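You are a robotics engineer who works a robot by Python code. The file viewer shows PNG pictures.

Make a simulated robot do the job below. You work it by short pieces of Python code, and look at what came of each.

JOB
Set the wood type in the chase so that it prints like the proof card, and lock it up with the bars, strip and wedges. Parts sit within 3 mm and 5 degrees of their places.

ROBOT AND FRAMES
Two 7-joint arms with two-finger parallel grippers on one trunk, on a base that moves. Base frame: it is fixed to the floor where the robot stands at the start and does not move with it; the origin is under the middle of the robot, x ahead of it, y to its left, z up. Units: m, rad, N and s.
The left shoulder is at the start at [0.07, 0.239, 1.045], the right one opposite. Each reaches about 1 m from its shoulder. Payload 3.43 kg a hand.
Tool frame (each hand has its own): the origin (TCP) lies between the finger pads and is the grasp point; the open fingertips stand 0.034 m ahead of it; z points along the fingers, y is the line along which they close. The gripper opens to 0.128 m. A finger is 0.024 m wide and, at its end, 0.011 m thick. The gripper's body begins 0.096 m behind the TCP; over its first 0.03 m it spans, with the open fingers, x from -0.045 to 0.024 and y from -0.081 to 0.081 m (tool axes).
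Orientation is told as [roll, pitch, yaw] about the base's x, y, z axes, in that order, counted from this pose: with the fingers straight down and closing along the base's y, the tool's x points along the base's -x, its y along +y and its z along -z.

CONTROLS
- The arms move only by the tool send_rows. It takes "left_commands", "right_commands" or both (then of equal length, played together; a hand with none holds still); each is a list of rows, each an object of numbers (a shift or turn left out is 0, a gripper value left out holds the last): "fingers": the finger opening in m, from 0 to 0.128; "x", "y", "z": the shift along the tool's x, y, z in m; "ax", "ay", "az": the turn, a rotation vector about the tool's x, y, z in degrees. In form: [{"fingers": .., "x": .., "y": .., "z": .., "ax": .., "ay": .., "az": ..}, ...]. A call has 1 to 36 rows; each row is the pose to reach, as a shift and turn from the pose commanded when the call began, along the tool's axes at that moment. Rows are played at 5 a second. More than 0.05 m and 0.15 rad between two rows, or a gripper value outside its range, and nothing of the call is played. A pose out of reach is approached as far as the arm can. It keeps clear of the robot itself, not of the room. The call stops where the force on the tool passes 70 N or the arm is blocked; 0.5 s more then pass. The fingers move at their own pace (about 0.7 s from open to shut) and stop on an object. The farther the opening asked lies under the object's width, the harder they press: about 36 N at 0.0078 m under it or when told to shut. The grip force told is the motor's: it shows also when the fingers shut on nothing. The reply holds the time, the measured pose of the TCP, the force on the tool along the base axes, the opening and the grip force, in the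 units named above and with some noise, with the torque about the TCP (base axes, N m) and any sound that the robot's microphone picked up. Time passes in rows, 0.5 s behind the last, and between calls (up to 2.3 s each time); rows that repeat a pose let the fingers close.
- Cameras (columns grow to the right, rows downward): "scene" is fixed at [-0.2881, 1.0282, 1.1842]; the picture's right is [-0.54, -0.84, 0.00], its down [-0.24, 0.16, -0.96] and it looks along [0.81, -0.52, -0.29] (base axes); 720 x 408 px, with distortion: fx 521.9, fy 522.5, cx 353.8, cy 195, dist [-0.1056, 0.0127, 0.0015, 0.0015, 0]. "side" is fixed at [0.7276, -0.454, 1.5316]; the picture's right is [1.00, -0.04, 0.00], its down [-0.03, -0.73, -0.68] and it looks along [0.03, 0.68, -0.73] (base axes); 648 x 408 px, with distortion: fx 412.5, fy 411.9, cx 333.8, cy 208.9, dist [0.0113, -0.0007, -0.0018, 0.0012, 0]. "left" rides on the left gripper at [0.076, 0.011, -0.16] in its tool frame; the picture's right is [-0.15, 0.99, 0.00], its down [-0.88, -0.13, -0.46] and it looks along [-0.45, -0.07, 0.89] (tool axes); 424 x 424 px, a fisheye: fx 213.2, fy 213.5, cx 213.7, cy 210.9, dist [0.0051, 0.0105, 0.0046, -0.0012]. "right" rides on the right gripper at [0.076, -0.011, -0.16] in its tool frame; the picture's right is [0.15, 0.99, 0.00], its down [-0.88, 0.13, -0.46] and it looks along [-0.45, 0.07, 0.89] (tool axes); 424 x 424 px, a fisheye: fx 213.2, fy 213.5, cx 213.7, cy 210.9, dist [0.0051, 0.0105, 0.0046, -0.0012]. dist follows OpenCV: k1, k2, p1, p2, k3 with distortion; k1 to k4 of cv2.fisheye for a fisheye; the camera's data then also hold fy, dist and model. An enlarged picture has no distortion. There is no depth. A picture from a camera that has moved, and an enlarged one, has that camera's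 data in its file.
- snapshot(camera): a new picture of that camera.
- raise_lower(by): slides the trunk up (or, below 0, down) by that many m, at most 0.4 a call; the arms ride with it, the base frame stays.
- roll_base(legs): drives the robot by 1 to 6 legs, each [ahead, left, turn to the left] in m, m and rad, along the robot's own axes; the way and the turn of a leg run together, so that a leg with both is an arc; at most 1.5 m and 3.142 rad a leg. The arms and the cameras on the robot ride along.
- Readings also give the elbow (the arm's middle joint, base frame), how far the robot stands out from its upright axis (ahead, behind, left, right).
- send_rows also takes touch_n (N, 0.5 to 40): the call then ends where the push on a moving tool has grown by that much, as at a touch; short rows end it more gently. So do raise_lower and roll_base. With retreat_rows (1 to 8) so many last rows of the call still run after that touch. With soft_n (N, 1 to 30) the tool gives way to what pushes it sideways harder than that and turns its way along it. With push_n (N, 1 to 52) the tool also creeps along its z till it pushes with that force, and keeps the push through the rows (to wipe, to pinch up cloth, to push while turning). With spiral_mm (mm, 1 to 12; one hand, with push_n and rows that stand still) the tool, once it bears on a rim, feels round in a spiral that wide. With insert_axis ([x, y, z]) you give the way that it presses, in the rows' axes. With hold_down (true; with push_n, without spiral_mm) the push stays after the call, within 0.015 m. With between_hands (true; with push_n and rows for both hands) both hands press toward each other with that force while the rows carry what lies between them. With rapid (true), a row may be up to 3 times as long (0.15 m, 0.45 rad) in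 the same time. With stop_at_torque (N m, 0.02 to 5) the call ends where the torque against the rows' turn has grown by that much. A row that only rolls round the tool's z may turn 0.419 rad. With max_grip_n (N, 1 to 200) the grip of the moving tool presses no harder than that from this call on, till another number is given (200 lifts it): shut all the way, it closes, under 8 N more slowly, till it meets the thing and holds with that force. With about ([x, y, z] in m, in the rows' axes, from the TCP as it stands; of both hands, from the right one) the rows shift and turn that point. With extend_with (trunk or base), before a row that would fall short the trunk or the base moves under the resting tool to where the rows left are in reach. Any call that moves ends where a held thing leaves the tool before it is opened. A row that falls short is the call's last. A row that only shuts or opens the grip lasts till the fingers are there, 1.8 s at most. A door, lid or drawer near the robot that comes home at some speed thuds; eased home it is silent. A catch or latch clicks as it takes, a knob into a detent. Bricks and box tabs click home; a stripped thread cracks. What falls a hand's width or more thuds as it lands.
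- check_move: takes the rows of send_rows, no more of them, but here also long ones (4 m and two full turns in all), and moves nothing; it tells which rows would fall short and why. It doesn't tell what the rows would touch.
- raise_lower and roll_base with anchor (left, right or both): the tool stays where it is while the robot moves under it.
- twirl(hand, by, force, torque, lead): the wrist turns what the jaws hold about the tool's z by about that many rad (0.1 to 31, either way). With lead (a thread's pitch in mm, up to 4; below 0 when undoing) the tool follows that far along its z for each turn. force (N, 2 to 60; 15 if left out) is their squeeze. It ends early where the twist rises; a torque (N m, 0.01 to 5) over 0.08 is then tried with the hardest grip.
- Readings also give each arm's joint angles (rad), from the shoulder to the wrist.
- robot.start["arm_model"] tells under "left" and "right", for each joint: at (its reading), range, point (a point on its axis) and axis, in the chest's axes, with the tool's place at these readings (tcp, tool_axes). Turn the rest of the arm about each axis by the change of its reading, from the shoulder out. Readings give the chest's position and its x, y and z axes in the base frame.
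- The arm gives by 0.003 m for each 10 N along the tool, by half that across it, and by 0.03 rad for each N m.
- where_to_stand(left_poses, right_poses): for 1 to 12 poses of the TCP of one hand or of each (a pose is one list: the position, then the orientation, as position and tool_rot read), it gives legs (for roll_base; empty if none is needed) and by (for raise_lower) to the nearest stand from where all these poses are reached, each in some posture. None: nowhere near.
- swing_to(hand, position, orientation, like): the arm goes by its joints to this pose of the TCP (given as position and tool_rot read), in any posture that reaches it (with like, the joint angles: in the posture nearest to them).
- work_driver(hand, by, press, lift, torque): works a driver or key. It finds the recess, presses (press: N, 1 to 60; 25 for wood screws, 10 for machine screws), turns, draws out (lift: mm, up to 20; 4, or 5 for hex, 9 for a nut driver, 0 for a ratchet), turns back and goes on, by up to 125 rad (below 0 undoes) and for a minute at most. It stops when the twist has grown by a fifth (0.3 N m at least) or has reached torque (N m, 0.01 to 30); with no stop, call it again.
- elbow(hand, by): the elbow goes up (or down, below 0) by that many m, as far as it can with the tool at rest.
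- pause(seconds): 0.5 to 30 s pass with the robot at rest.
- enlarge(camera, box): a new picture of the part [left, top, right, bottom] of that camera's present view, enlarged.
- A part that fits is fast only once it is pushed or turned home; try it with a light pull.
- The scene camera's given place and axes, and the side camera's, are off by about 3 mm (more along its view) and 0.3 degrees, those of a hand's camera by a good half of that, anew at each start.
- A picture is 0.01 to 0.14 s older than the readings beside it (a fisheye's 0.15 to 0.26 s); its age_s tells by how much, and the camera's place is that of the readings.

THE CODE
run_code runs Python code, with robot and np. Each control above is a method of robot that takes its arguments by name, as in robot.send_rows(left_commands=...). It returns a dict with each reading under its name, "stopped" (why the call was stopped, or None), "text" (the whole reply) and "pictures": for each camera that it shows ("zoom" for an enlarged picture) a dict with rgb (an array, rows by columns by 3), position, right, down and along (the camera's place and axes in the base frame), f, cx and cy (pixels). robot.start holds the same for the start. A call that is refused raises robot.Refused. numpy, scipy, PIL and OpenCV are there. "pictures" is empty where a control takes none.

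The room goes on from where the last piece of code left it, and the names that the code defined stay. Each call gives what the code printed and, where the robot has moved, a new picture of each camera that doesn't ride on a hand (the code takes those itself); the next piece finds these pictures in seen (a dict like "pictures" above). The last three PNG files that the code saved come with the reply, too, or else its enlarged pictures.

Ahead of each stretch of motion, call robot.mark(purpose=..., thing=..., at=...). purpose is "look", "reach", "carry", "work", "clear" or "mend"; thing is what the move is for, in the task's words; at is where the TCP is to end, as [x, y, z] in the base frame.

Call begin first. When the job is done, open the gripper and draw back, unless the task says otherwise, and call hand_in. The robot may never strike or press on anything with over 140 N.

Request:
begin()

```text
The code runs in /workdir/runs/start0.
t: 0.0
left_position: [0.4622, 0.3772, 0.9969]
left_tool_rot: [-0.001, 0.001, 0.001]
left_wrist_force: [0.8, -0.1, -0.7]
left_torque: [-0.05, 0.0, -0.03]
left_grip_width: 0.1279
left_finger_force: 0.0
left_joint angles: [1.688, 1.136, -1.136, 2.077, 1.897, -2.011, 1.025]
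left_elbow: [0.2755, 0.6176, 1.0819]
right_position: [0.5101, -0.1102, 1.0359]
right_tool_rot: [-0.001, 0.004, 0.0]
right_wrist_force: [-0.6, 0.3, 0.1]
right_torque: [0.01, 0.0, 0.0]
right_grip_width: 0.1279
right_finger_force: 0.1
right_joint angles: [1.73, 0.478, -1.124, 1.885, -1.251, 2.009, -1.632]
right_elbow: [0.4576, -0.4088, 1.122]
trunk travel left (down, up): [-0.525, 0.415]
robot x, y, heading: [0.0001, 0.0008, -0.002]
stands out: [0.565, 0.299, 0.698, 0.488]
chest position: [0.0037, 0.0018, 1.045]
chest axes: [[1.0, 0.0, -0.0038], [0.0, 1.0, -0.0011], [0.0038, 0.0011, 1.0]]
at 0 s; pictures: scene, side
```

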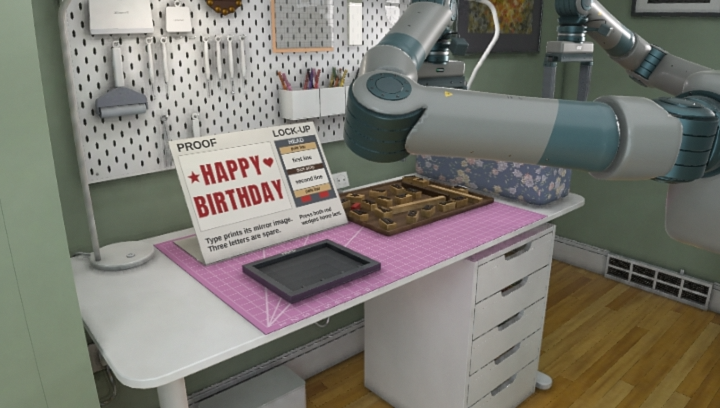

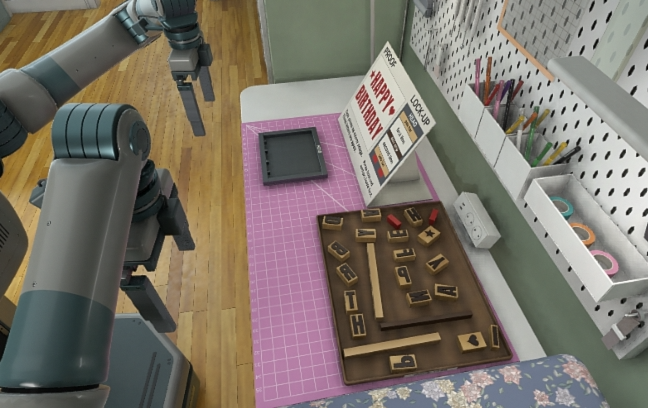

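```python
from PIL import Image
import cv2, json
print({k:(v if k not in('pictures','arm_model') else '...') for k,v in robot.start.items()})
def save(p,name):
    Image.fromarray(np.asarray(p['rgb']).astype(np.uint8)).save(name)
def zoom(cam,box,name):
    r=robot.enlarge(camera=cam,box=box)
    p=r['pictures']['zoom']; save(p,name); 
    print(name,p['rgb'].shape,{k:v for k,v in p.items() if k!='rgb'})
    return p
z1=zoom('scene',[160,110,360,270],'card.png')
z2=zoom('side',[300,190,520,400],'tray.png')
z3=zoom('side',[240,110,350,200],'chase.png')
```

```text
{'stopped': None, 'text': 't: 0.0\nleft_position: [0.4622, 0.3772, 0.9969]\nleft_tool_rot: [-0.001, 0.001, 0.001]\nleft_wrist_force: [0.8, -0.1, -0.7]\nleft_torque: [-0.05, 0.0, -0.03]\nleft_grip_width: 0.1279\nleft_finger_force: 0.0\nleft_joint angles: [1.688, 1.136, -1.136, 2.077, 1.897, -2.011, 1.025]\nleft_elbow: [0.2755, 0.6176, 1.0819]\nright_position: [0.5101, -0.1102, 1.0359]\nright_tool_rot: [-0.001, 0.004, 0.0]\nright_wrist_force: [-0.6, 0.3, 0.1]\nright_torque: [0.01, 0.0, 0.0]\nright_grip_width: 0.1279\nright_finger_force: 0.1\nright_joint angles: [1.73, 0.478, -1.124, 1.885, -1.251, 2.009, -1.632]\nright_elbow: [0.4576, -0.4088, 1.122]\ntrunk travel left (down, up): [-0.525, 0.415]\nrobot x, y, heading: [0.0001, 0.0008, -0.002]\nstands out: [0.565, 0.299, 0.698, 0.488]\nchest position: [0.0037, 0.0018, 1.045]\nchest axes: [[1.0, 0.0, -0.0038], [0.0, 1.0, -0.0011], [0.0038, 0.0011, 1.0]]', 't': 0.0, 'left_position': [0.4622, 0.3772, 0.9969], 'left_tool_rot': [-0.001, 0.001, 0.001], 'left_wrist_force': [0.8, -0.1, -0.7], 'left_torque': [-0.05, 0.0, -0.03], 'left_grip_width': 0.1279, 'left_finger_force': 0.0, 'left_joint angles': [1.688, 1.136, -1.136, 2.077, 1.897, -2.011, 1.025], 'left_elbow': [0.2755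, 0.6176, 1.0819], 'right_position': [0.5101, -0.1102, 1.0359], 'right_tool_rot': [-0.001, 0.004, 0.0], 'right_wrist_force': [-0.6, 0.3, 0.1], 'right_torque': [0.01, 0.0, 0.0], 'right_grip_width': 0.1279, 'right_finger_force': 0.1, 'right_joint angles': [1.73, 0.478, -1.124, 1.885, -1.251, 2.009, -1.632], 'right_elbow': [0.4576, -0.4088, 1.122], 'trunk travel left (down, up)': [-0.525, 0.415], 'robot x, y, heading': [0.0001, 0.0008, -0.002], 'stands out': [0.565, 0.299, 0.698, 0.488], 'chest position': [0.0037, 0.0018, 1.045], 'chest axes': [[1.0, 0.0, -0.0038], [0.0, 1.0, -0.0011], [0.0038, 0.0011, 1.0]], 'pictures': '...', 'arm_model': '...'}
card.png (411, 720, 3) {'position': array([-0.2881,  1.0282,  1.1842]), 'right': array([-0.5387, -0.8425,  0.    ]), 'down': array([-0.245 ,  0.1566, -0.9568]), 'along': array([ 0.8061, -0.5154, -0.2907]), 'f': 1318.4, 'cx': 601.9, 'cy': 219.0, 'age_s': 0.126}
tray.png (411, 648, 3) {'position': array([ 0.7276, -0.454 ,  1.5316]), 'right': array([ 0.9991, -0.0422,  0.    ]), 'down': array([-0.031 , -0.7343, -0.6781]), 'along': array([ 0.0286,  0.6775, -0.735 ]), 'f': 805.1, 'cx': 175.9, 'cy': 36.9, 'age_s': 0.112}
chase.png (411, 648, 3) {'position': array([ 0.7276, -0.454 ,  1.5316]), 'right': array([ 0.9991, -0.0422,  0.    ]), 'down': array([-0.031 , -0.7343, -0.6781]), 'along': array([ 0.0286,  0.6775, -0.735 ]), 'f': 1882.8, 'cx': 501.1, 'cy': 450.9, 'age_s': 0.112}
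at 0 s; pictures: card.png, tray.png, chase.png
```

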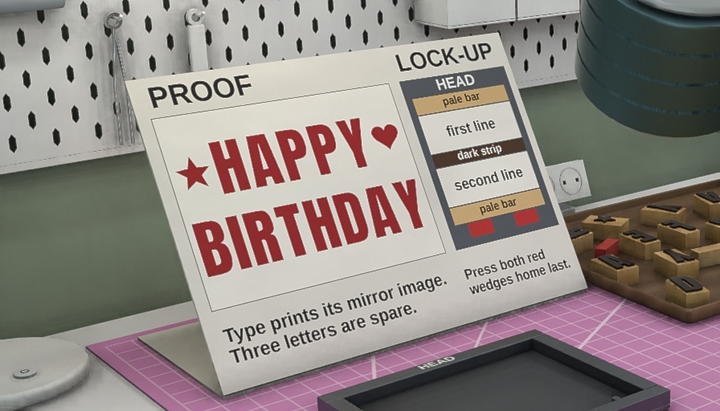

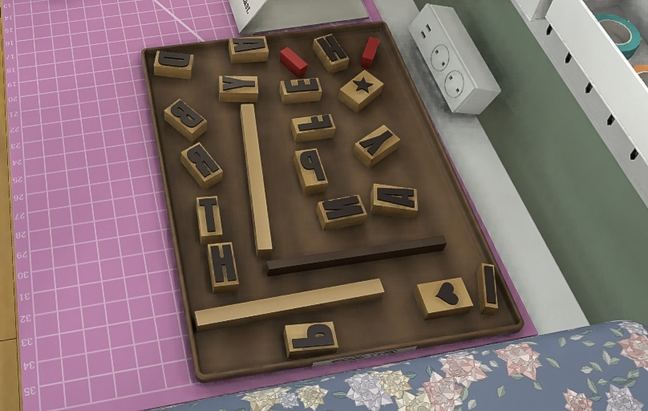

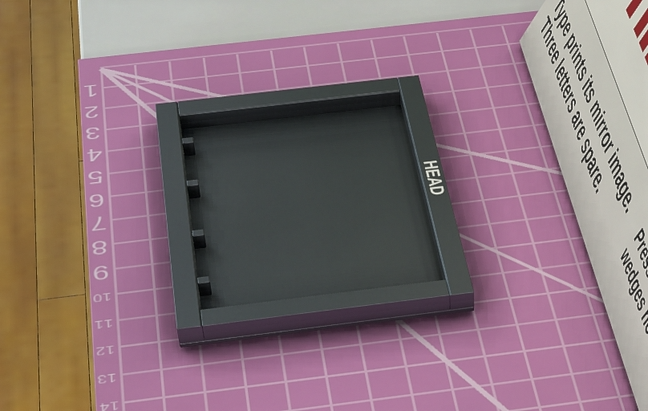

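```python
for c in ('left','right'):
    r=robot.snapshot(camera=c)
    p=r['pictures'][c]; print(c,{k:v for k,v in p.items() if k!='rgb'})
    im=cv2.resize(p['rgb'],None,fx=2,fy=2,interpolation=cv2.INTER_CUBIC)
    Image.fromarray(im).save(c+'.png')
z1=zoom('scene',[265,120,355,230],'card2.png')
print(robot.start['arm_model'])
print({c:{k:v for k,v in p.items() if k!='rgb'} for c,p in robot.start['pictures'].items()})
```

```text
left {'position': array([0.3841, 0.3875, 1.1577]), 'right': array([ 0.1464,  0.9892, -0.0023]), 'down': array([ 0.8817, -0.1295,  0.4537]), 'along': array([ 0.4486, -0.0685, -0.8911]), 'f': 213.2, 'cx': 213.7, 'cy': 210.9, 'fy': 213.5, 'dist': array([ 0.0051,  0.0105,  0.0046, -0.0012]), 'model': 'fisheye', 'age_s': 0.215}
right {'position': array([ 0.4329, -0.1231,  1.1958]), 'right': array([-0.1461,  0.9892, -0.001 ]), 'down': array([0.8814, 0.1306, 0.454 ]), 'along': array([ 0.4493,  0.0655, -0.891 ]), 'f': 213.2, 'cx': 213.7, 'cy': 210.9, 'fy': 213.5, 'dist': array([ 0.0051,  0.0105,  0.0046, -0.0012]), 'model': 'fisheye', 'age_s': 0.23}
card2.png (411, 720, 3) {'position': array([-0.2881,  1.0282,  1.1842]), 'right': array([-0.5387, -0.8425,  0.    ]), 'down': array([-0.245 ,  0.1566, -0.9568]), 'along': array([ 0.8061, -0.5154, -0.2907]), 'f': 1942.8, 'cx': 524.2, 'cy': 280.7, 'age_s': 0.126}
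{'left': {'at': [1.68826, 1.13673, -1.13534, 2.07712, 1.89787, -2.01044, 1.02486], 'range': [[-1.15192, 2.96706], [-0.40143, 2.56563], [-2.56563, 2.56563], [0.03491, 2.51327], [-2.86234, 2.86234], [-2.00713, 2.00713], [-3.00197, 3.00197]], 'point': [[0.0661, 0.1622, 0.0008], [0.0661, 0.2383, 0.0009], [0.1197, 0.3549, 0.0075], [0.2699, 0.6145, 0.0399], [0.3442, 0.551, 0.0957], [0.4512, 0.3739, 0.1936], [0.4515, 0.374, 0.1386]], 'axis': [[0.0, -1.0, -0.0011], [-0.1209, -0.0011, 0.9927], [-0.4175, -0.9072, -0.0518], [0.4894, -0.1765, -0.854], [-0.4672, 0.7739, -0.4276], [-0.8546, -0.5193, -0.0062], [-0.0065, -0.0012, 1.0]], 'slides': [False, False, False, False, False, False, False], 'tcp': [0.4527, 0.3742, -0.0424], 'tool_axes': [[-1.0, -0.0001, -0.0065], [-0.0001, 1.0, 0.0012], [0.0065, 0.0012, -1.0]]}, 'right': {'at': [1.73049, 0.47839, -1.12382, 1.88478, -1.25192, 2.00957, -1.63136], 'range': [[-1.15192, 2.96706], [-0.40143, 2.56563], [-2.56563, 2.56563], [0.03491, 2.51327], [-2.86234, 2.86234], [-2.00713, 2.00713], [-3.00197, 3.00197]], 'point': [[0.0661, -0.1644, 0.0004], [0.0661, -0.2405, 0.0004], [0.1786, -0.2997, 0.0189], [0.4524, -0.4117, 0.0782], [0.4886, -0.3207, 0.1335], [0.5005, -0.1139, 0.2311], [0.5009, -0.1139, 0.1761]], 'axis': [[0.0, -1.0, -0.0011], [0.1627, 0.001, -0.9867], [0.8759, -0.4605, 0.1439], [-0.343, -0.3846, 0.857], [0.0522, 0.9032, 0.4261], [-0.9981, 0.0607, -0.0065], [0.0066, 0.0011, -1.0]], 'slides': [False, False, False, False, False, False, False], 'tcp': [0.5021, -0.1137, -0.0049], 'tool_axes': [[-1.0, 0.0001, -0.0066], [0.0001, 1.0, 0.0011], [0.0066, 0.0011, -1.0]]}}
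{'scene': {'position': array([-0.2881,  1.0282,  1.1842]), 'right': array([-0.5387, -0.8425,  0.    ]), 'down': array([-0.245 ,  0.1566, -0.9568]), 'along': array([ 0.8061, -0.5154, -0.2907]), 'f': 521.9, 'cx': 353.8, 'cy': 195.0, 'fy': 522.5, 'dist': array([-0.1056,  0.0127,  0.0015,  0.0015,  0.    ]), 'model': 'radial', 'age_s': 0.126}, 'right': {'position': array([ 0.4329, -0.1231,  1.1958]), 'right': array([-0.1461,  0.9892, -0.001 ]), 'down': array([0.8814, 0.1306, 0.454 ]), 'along': array([ 0.4493,  0.0655, -0.891 ]), 'f': 213.2, 'cx': 213.7, 'cy': 210.9, 'fy': 213.5, 'dist': array([ 0.0051,  0.0105,  0.0046, -0.0012]), 'model': 'fisheye', 'age_s': 0.23}, 'left': {'position': array([0.3841, 0.3875, 1.1577]), 'right': array([ 0.1464,  0.9892, -0.0023]), 'down': array([ 0.8817, -0.1295,  0.4537]), 'along': array([ 0.4486, -0.0685, -0.8911]), 'f': 213.2, 'cx': 213.7, 'cy': 210.9, 'fy': 213.5, 'dist': array([ 0.0051,  0.0105,  0.0046, -0.0012]), 'model': 'fisheye', 'age_s': 0.215}, 'side': {'position': array([ 0.7276, -0.454 ,  1.5316]), 'right': array([ 0.9991, -0.0422,  0.    ]), 'down': array([-0.031 , -0.7343, -0.6781]), 'along': array([ 0.0286,  0.6775, -0.735 ]), 'f': 412.5, 'cx': 333.8, 'cy': 208.9, 'fy': 411.9, 'dist': array([ 0.0113, -0.0007, -0.0018,  0.0012,  0.    ]), 'model': 'radial', 'age_s': 0.112}}
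at 0 s; pictures: left.png, right.png, card2.png
```

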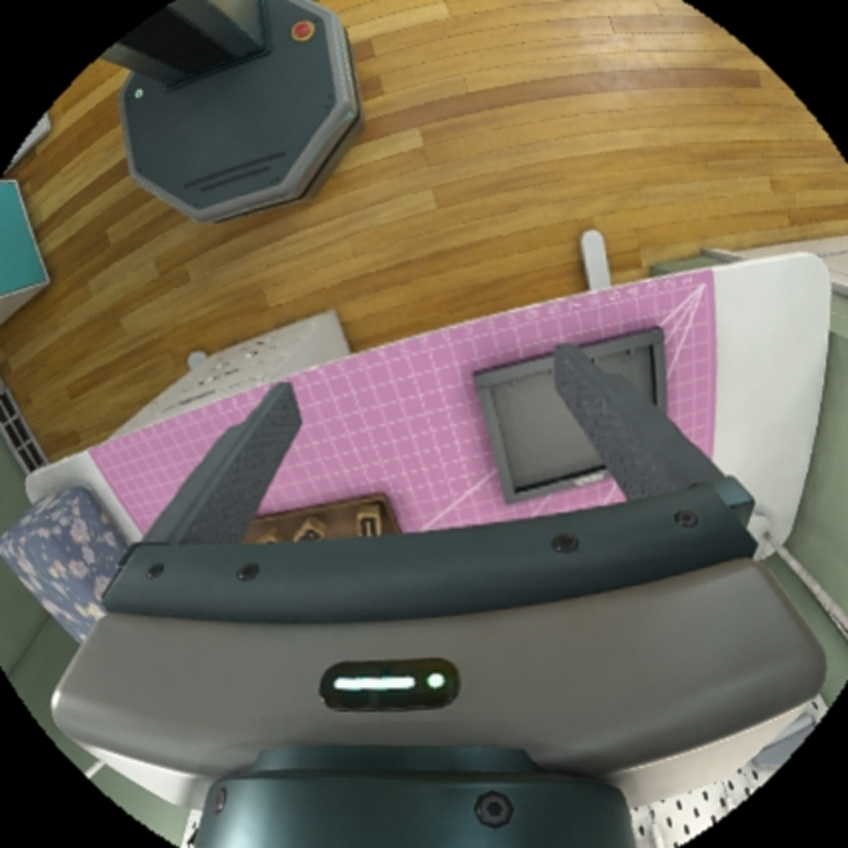

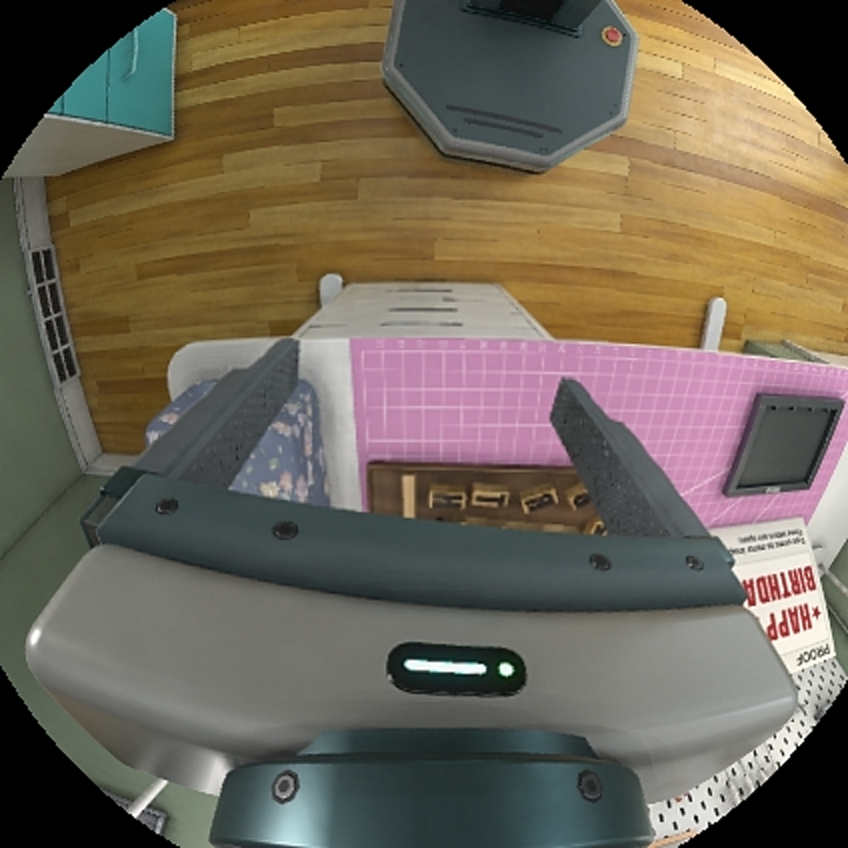

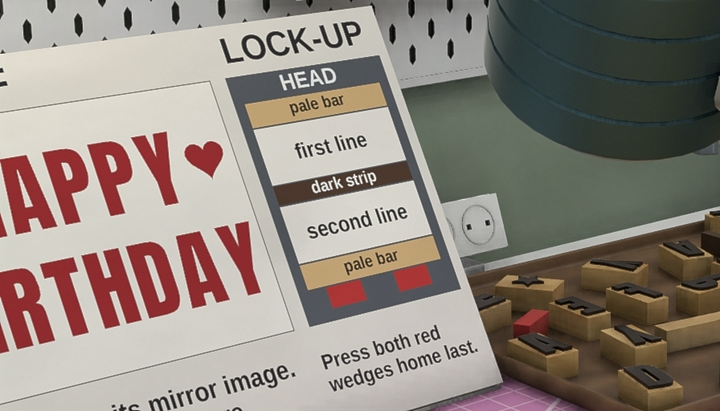

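```python
def ray(p,u,v):
    d=p['along']+p['right']*(u-p['cx'])/p['f']+p['down']*(v-p['cy'])/p['f']
    return p['position'],d/np.linalg.norm(d)
def proj(p,X):
    X=np.asarray(X,float); d=X-p['position']
    z=d@p['along']
    return np.stack([p['cx']+p['f']*(d@p['right'])/z,p['cy']+p['f']*(d@p['down'])/z],-1)
def bp(p,u,v,z):
    o,d=ray(p,u,v); return o+d*(z-o[2])/d[2]
def tri(obs):
    A=np.zeros((3,3));b=np.zeros(3)
    for p,u,v in obs:
        o,d=ray(p,u,v);M=np.eye(3)-np.outer(d,d);A+=M;b+=M@o
    X=np.linalg.solve(A,b)
    res=[np.linalg.norm(np.cross(X-ray(p,u,v)[0],ray(p,u,v)[1])) for p,u,v in obs]
    return X,np.round(res,4)
def zoom(cam,box,name=None,sc=1,pr=False):
    r=robot.enlarge(camera=cam,box=[int(b) for b in box])
    p=r['pictures']['zoom']
    if name:
        im=p['rgb']
        if sc!=1: im=cv2.resize(im,None,fx=sc,fy=sc,interpolation=cv2.INTER_CUBIC)
        Image.fromarray(im).save(name)
    if pr: print(name,p['rgb'].shape,{k:v for k,v in p.items() if k!='rgb'})
    return p
cS=zoom('scene',[235,230,390,315],'c_scene.png',2,True)
cD=zoom('side',[245,120,345,192],'c_side.png',2,True)
cL=zoom('left',[230,155,340,265],'c_left.png',2,True)
```

```text
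c_scene.png (411, 720, 3) {'position': array([-0.2881,  1.0282,  1.1842]), 'right': array([-0.5387, -0.8425,  0.    ]), 'down': array([-0.245 ,  0.1566, -0.9568]), 'along': array([ 0.8061, -0.5154, -0.2907]), 'f': 2399.8, 'cx': 552.7, 'cy': -153.3, 'age_s': 0.126}
c_side.png (411, 648, 3) {'position': array([ 0.7276, -0.454 ,  1.5316]), 'right': array([ 0.9991, -0.0422,  0.    ]), 'down': array([-0.031 , -0.7343, -0.6781]), 'along': array([ 0.0286,  0.6775, -0.735 ]), 'f': 2352.4, 'cx': 545.2, 'cy': 506.8, 'age_s': 0.112}
c_left.png (424, 424, 3) {'position': array([0.3841, 0.3875, 1.1577]), 'right': array([ 0.1464,  0.9892, -0.0023]), 'down': array([ 0.8817, -0.1295,  0.4537]), 'along': array([ 0.4486, -0.0685, -0.8911]), 'f': 693.5, 'cx': -53.3, 'cy': 215.4, 'age_s': 0.215}
at 0 s; pictures: c_scene.png, c_side.png, c_left.png
```

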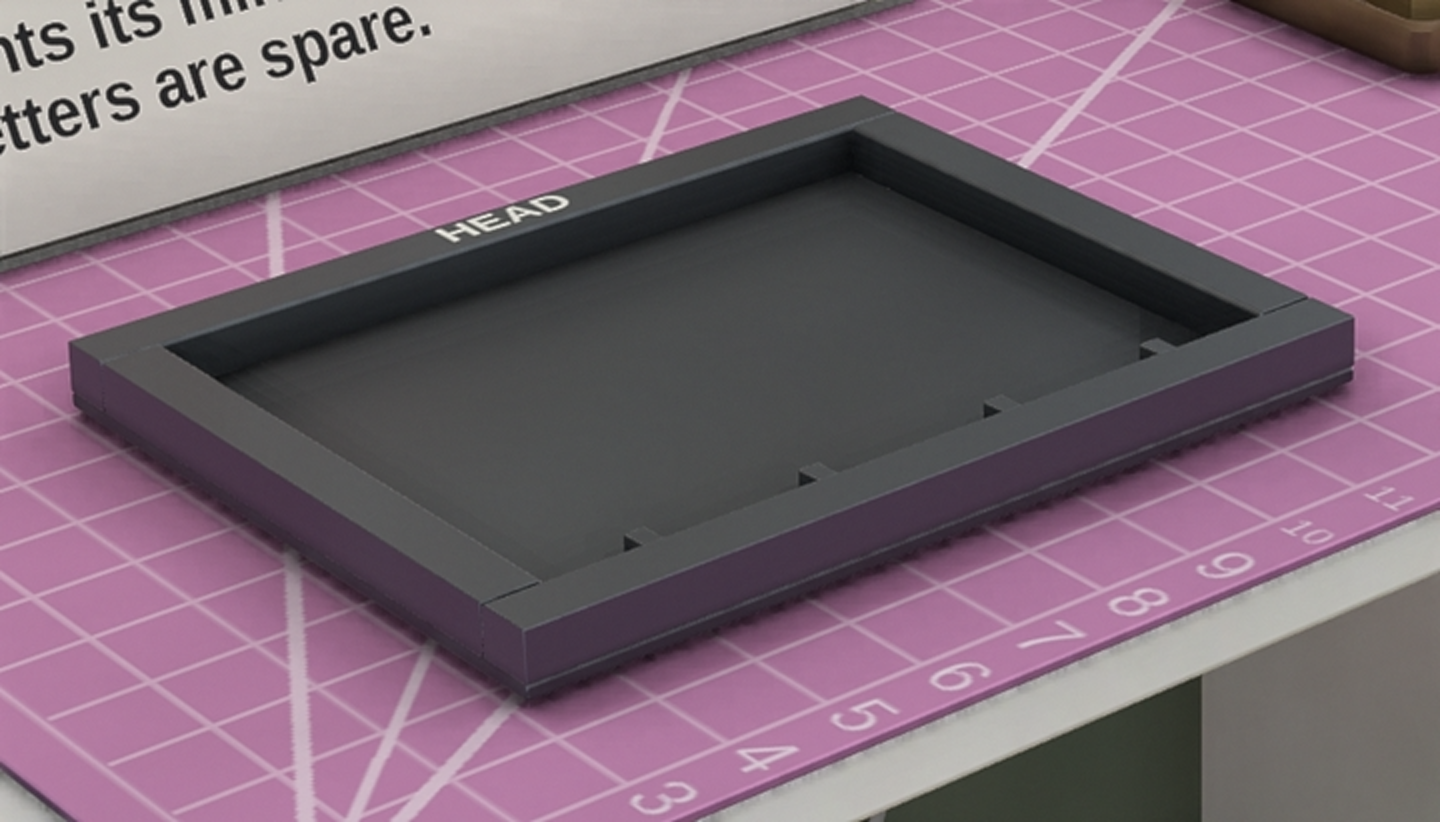

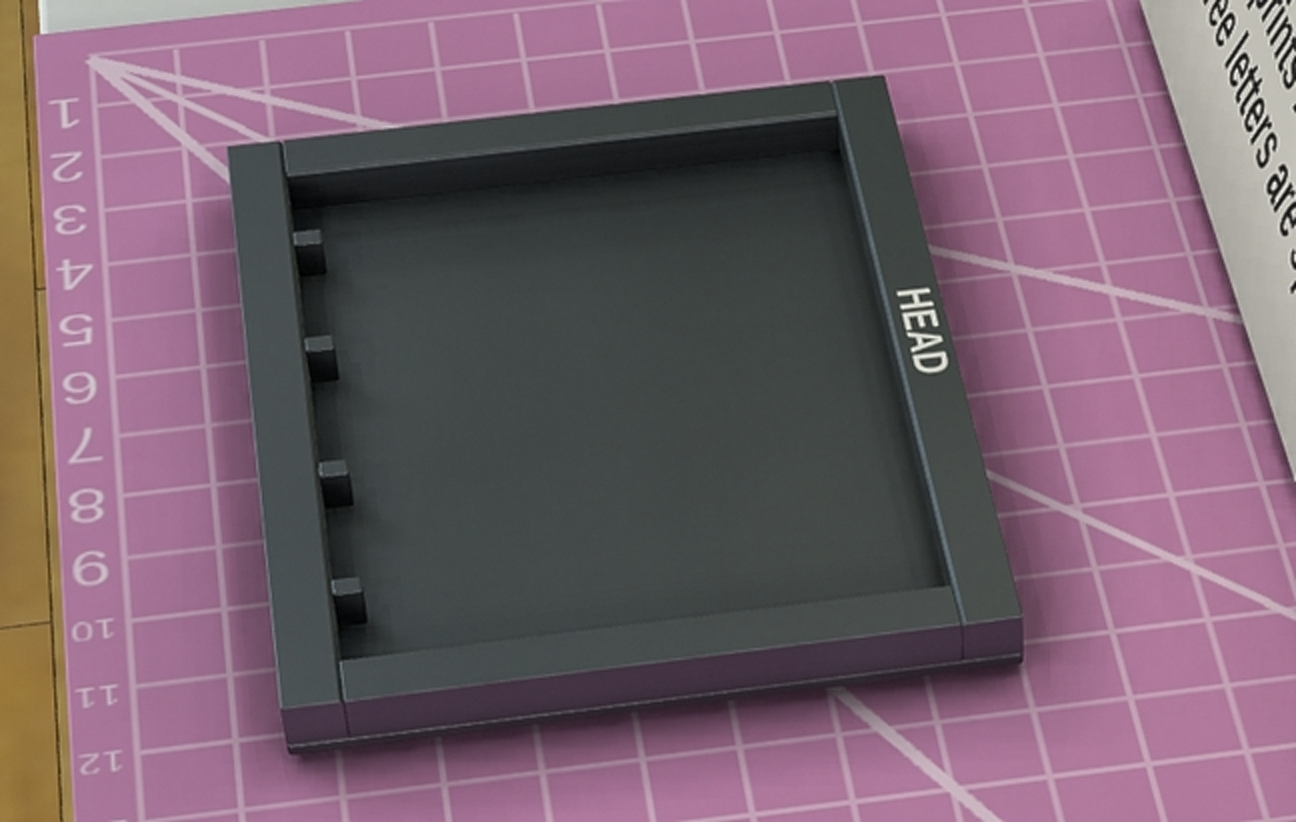

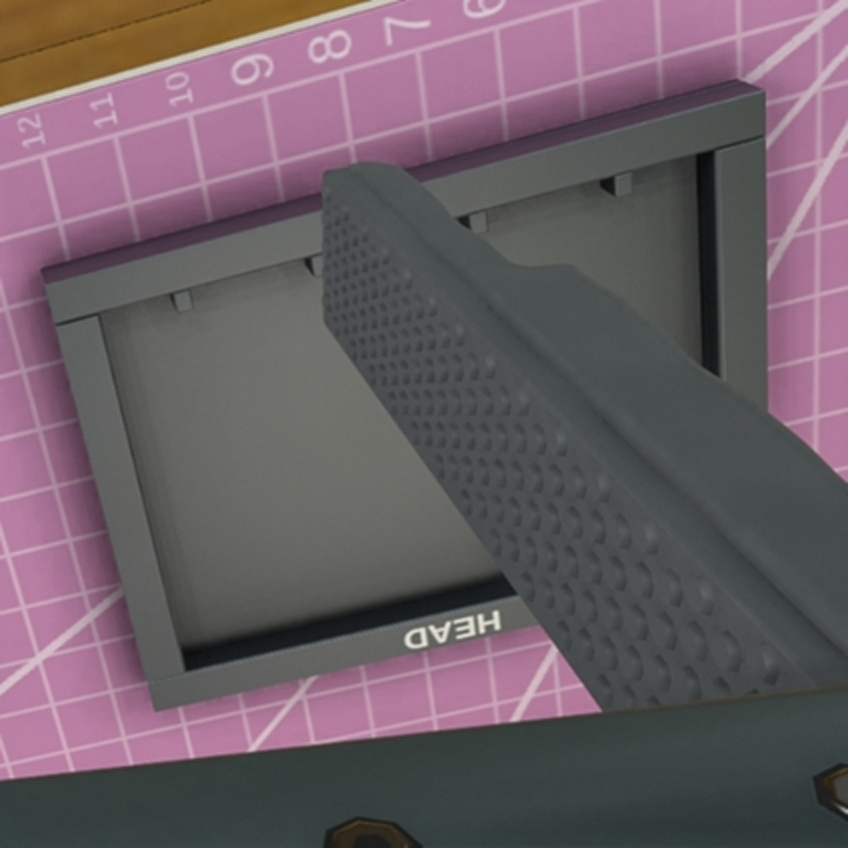

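```python
def h(p,U,V,sc=2): return (p,(U+.5)/sc-.5,(V+.5)/sc-.5)
obs={'A':[h(cS,525,630),h(cD,229,147),h(cL,765,93)],
'B':[h(cS,1354,318),h(cD,281,709),h(cL,47,286)],
'C':[h(cS,862,95),h(cD,1022,616),h(cL,156,711)],
'D':[h(cS,69,343),h(cD,885,75)],
'a':[h(cS,541,582),h(cD,288,177),h(cL,715,151)],
'b':[h(cS,1258,315),h(cD,341,660),h(cL,99,316)],
'c':[h(cS,853,130),h(cD,949,586),h(cL,186,671)],
'd':[h(cS,163,346),h(cD,837,115)],
'Bbot':[h(cS,1353,379),h(cD,288,754)],
'cfloor':[h(cS,853,172)]*1+[h(cL,186,671)][:0],
}
for k,o in obs.items():
    if len(o)>1:
        X,r=tri(o); print(k,X.round(4),r, tri(o[:2])[0].round(4))
tiles=[]
for (x0,y0) in [(310,195),(385,195),(315,250),(395,250),(325,305),(410,300),(330,330),(410,330)]:
    tiles.append(zoom('side',[x0,y0,x0+108,y0+68]))
for i in (0,1,2): Image.fromarray(cv2.resize(tiles[i]['rgb'],None,fx=2,fy=2,interpolation=cv2.INTER_CUBIC)).save(f't{i}.png')
```

```text
A [0.5284 0.6483 0.7114] [0.0005 0.0009 0.0009] [0.5276 0.649  0.7115]
B [0.5607 0.4143 0.712 ] [0.0012 0.0008 0.0011] [0.5602 0.4154 0.7119]
C [0.7484 0.4407 0.7118] [0.0015 0.001  0.0018] [0.7479 0.4423 0.7115]
D [0.7152 0.6762 0.7106] [0.0004 0.0004] [0.7152 0.6762 0.7106]
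a [0.5461 0.6353 0.7105] [0.0008 0.0008 0.0009] [0.5456 0.6361 0.7107]
b [0.5747 0.4317 0.7118] [0.0017 0.001  0.0017] [0.5742 0.4333 0.7116]
c [0.7303 0.4538 0.7111] [0.0016 0.0013 0.0019] [0.7294 0.4556 0.7107]
d [0.7013 0.6582 0.7105] [0. 0.] [0.7013 0.6582 0.7105]
Bbot [0.5601 0.4155 0.6961] [0.0007 0.0007] [0.5601 0.4155 0.6961]
at 0 s; pictures: t0.png, t1.png, t2.png
```

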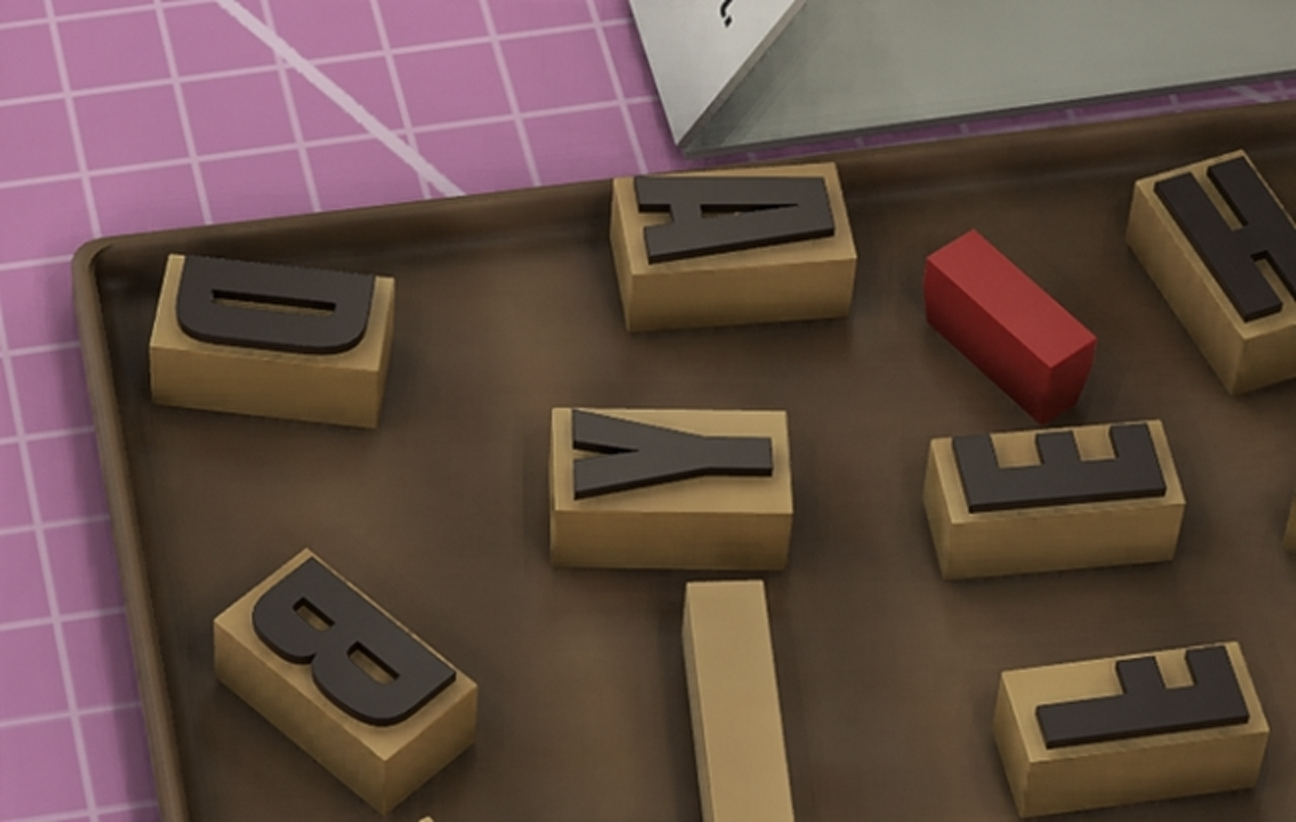

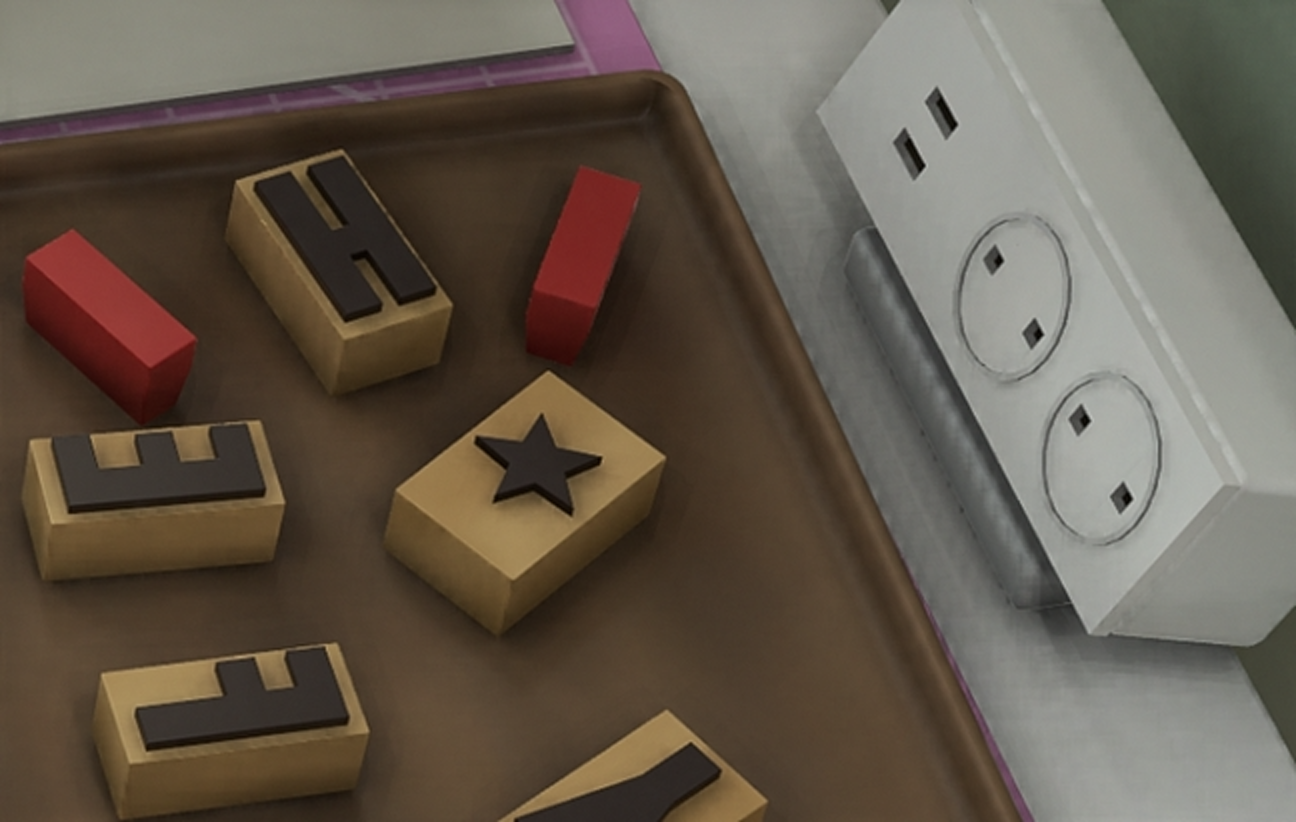

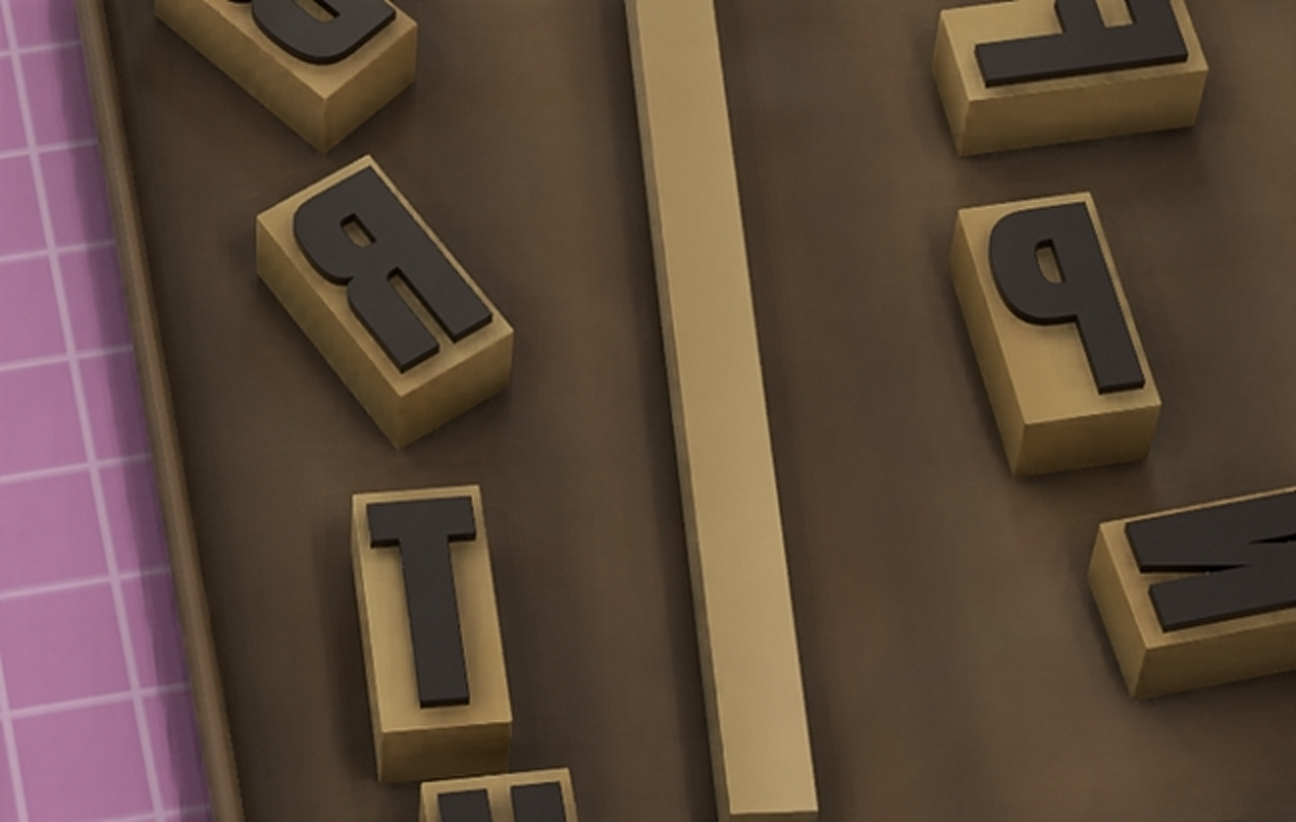

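```python
for i in (3,4,5): Image.fromarray(cv2.resize(tiles[i]['rgb'],None,fx=2,fy=2,interpolation=cv2.INTER_CUBIC)).save(f't{i}.png')
```

```text
at 0 s; pictures: t3.png, t4.png, t5.png
```

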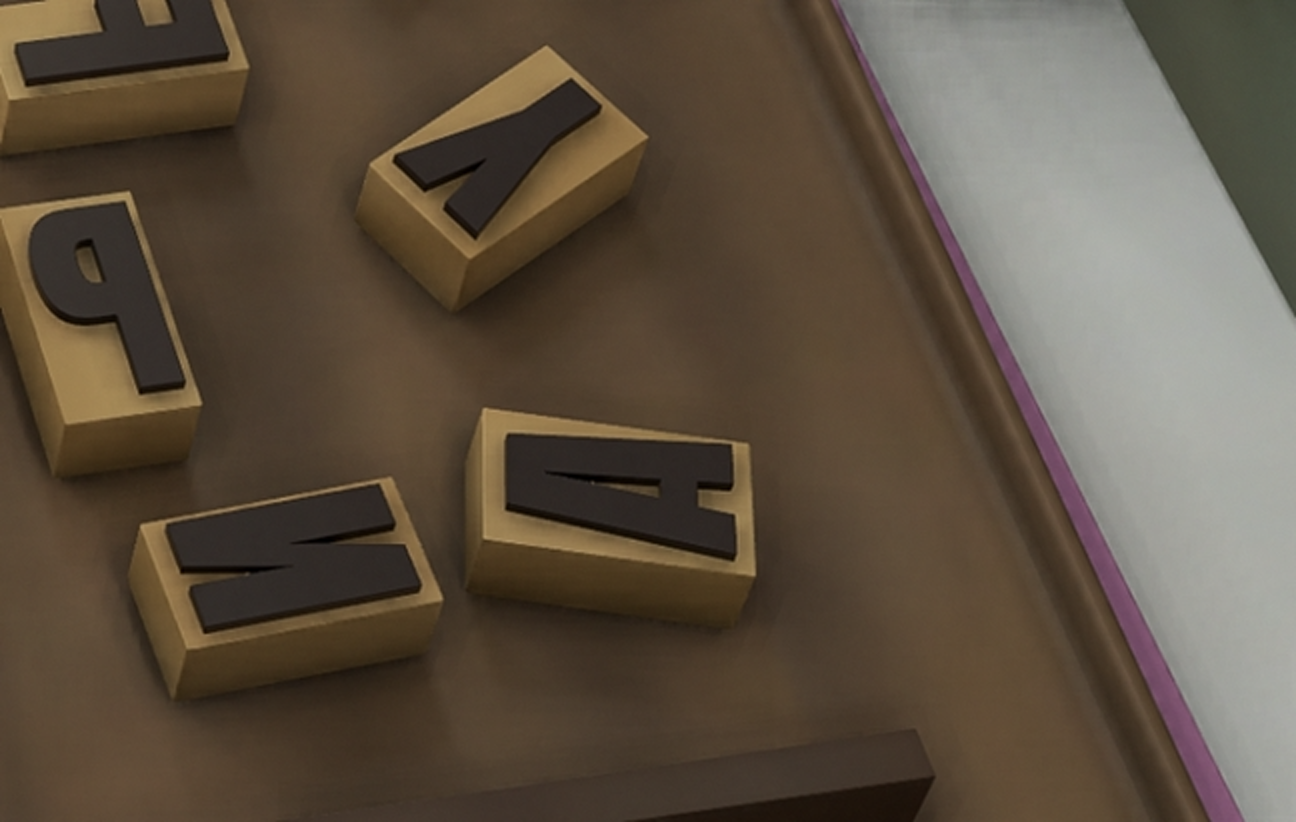

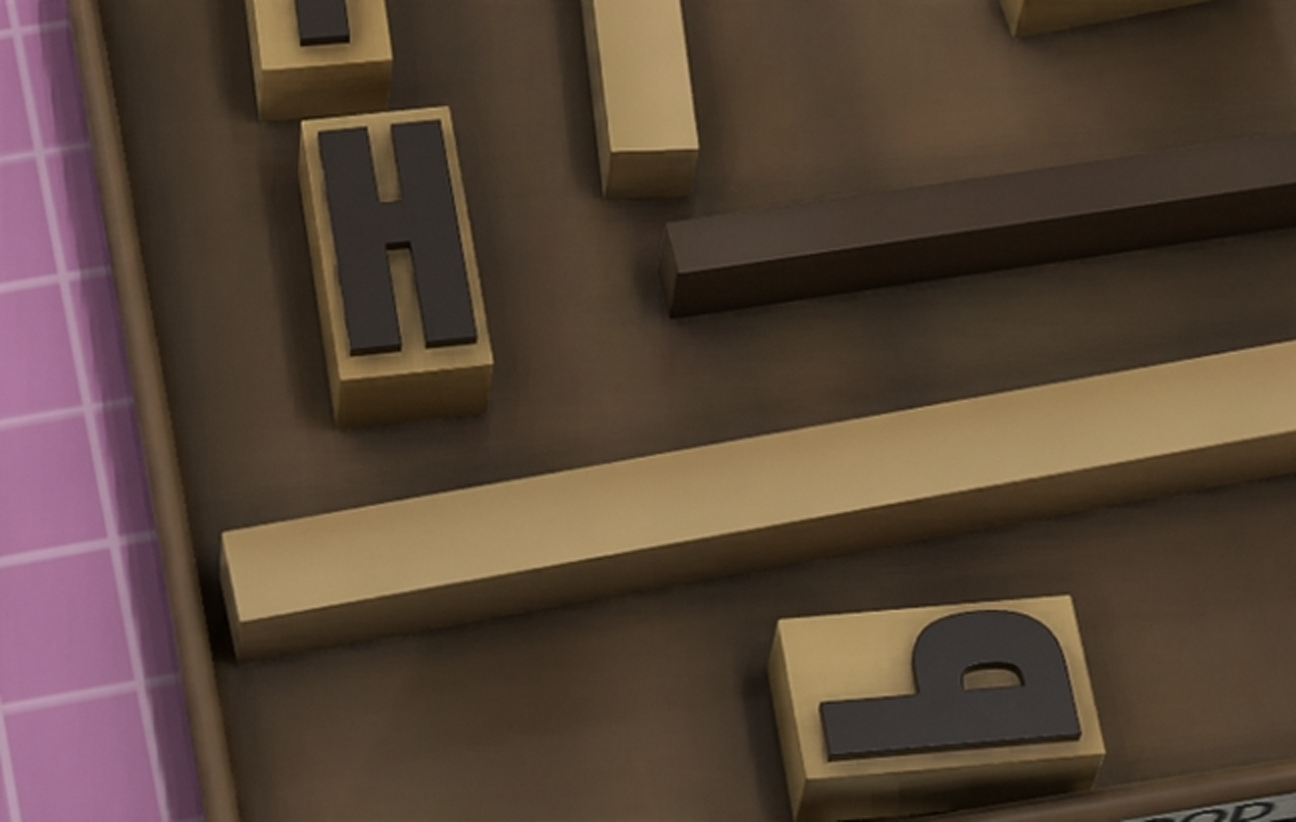

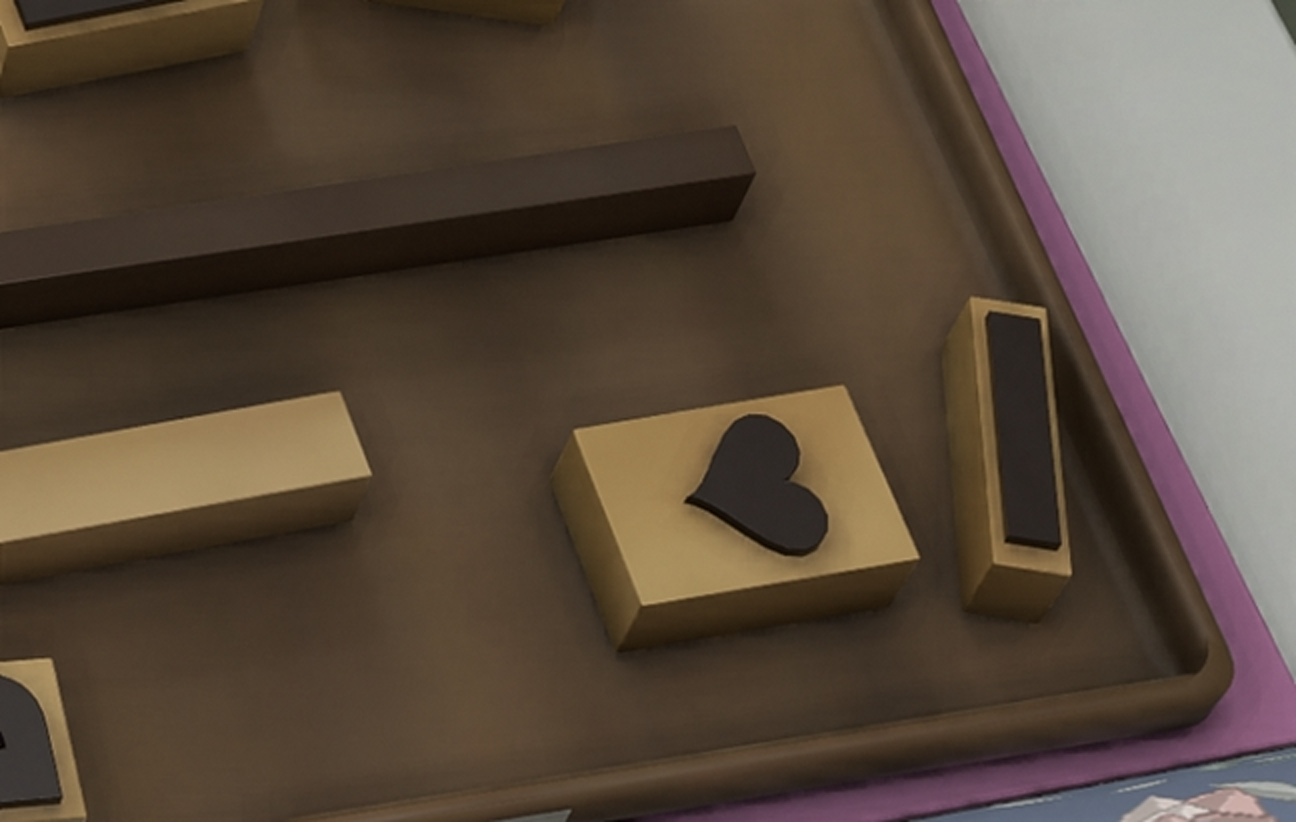

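```python
sA=zoom('scene',[335,170,435,238],'sA.png',2,True)
sB=zoom('scene',[395,165,500,230],'sB.png',2,True)
Image.fromarray(cv2.resize(tiles[7]['rgb'],None,fx=2,fy=2,interpolation=cv2.INTER_CUBIC)).save(f't7.png')
```

```text
sA.png (411, 720, 3) {'position': array([-0.2881,  1.0282,  1.1842]), 'right': array([-0.5387, -0.8425,  0.    ]), 'down': array([-0.245 ,  0.1566, -0.9568]), 'along': array([ 0.8061, -0.5154, -0.2907]), 'f': 3155.1, 'cx': 171.0, 'cy': 151.4, 'age_s': 0.126}
sB.png (411, 720, 3) {'position': array([-0.2881,  1.0282,  1.1842]), 'right': array([-0.5387, -0.8425,  0.    ]), 'down': array([-0.245 ,  0.1566, -0.9568]), 'along': array([ 0.8061, -0.5154, -0.2907]), 'f': 3280.6, 'cx': -232.7, 'cy': 190.1, 'age_s': 0.126}
at 0 s; pictures: sA.png, sB.png, t7.png
```

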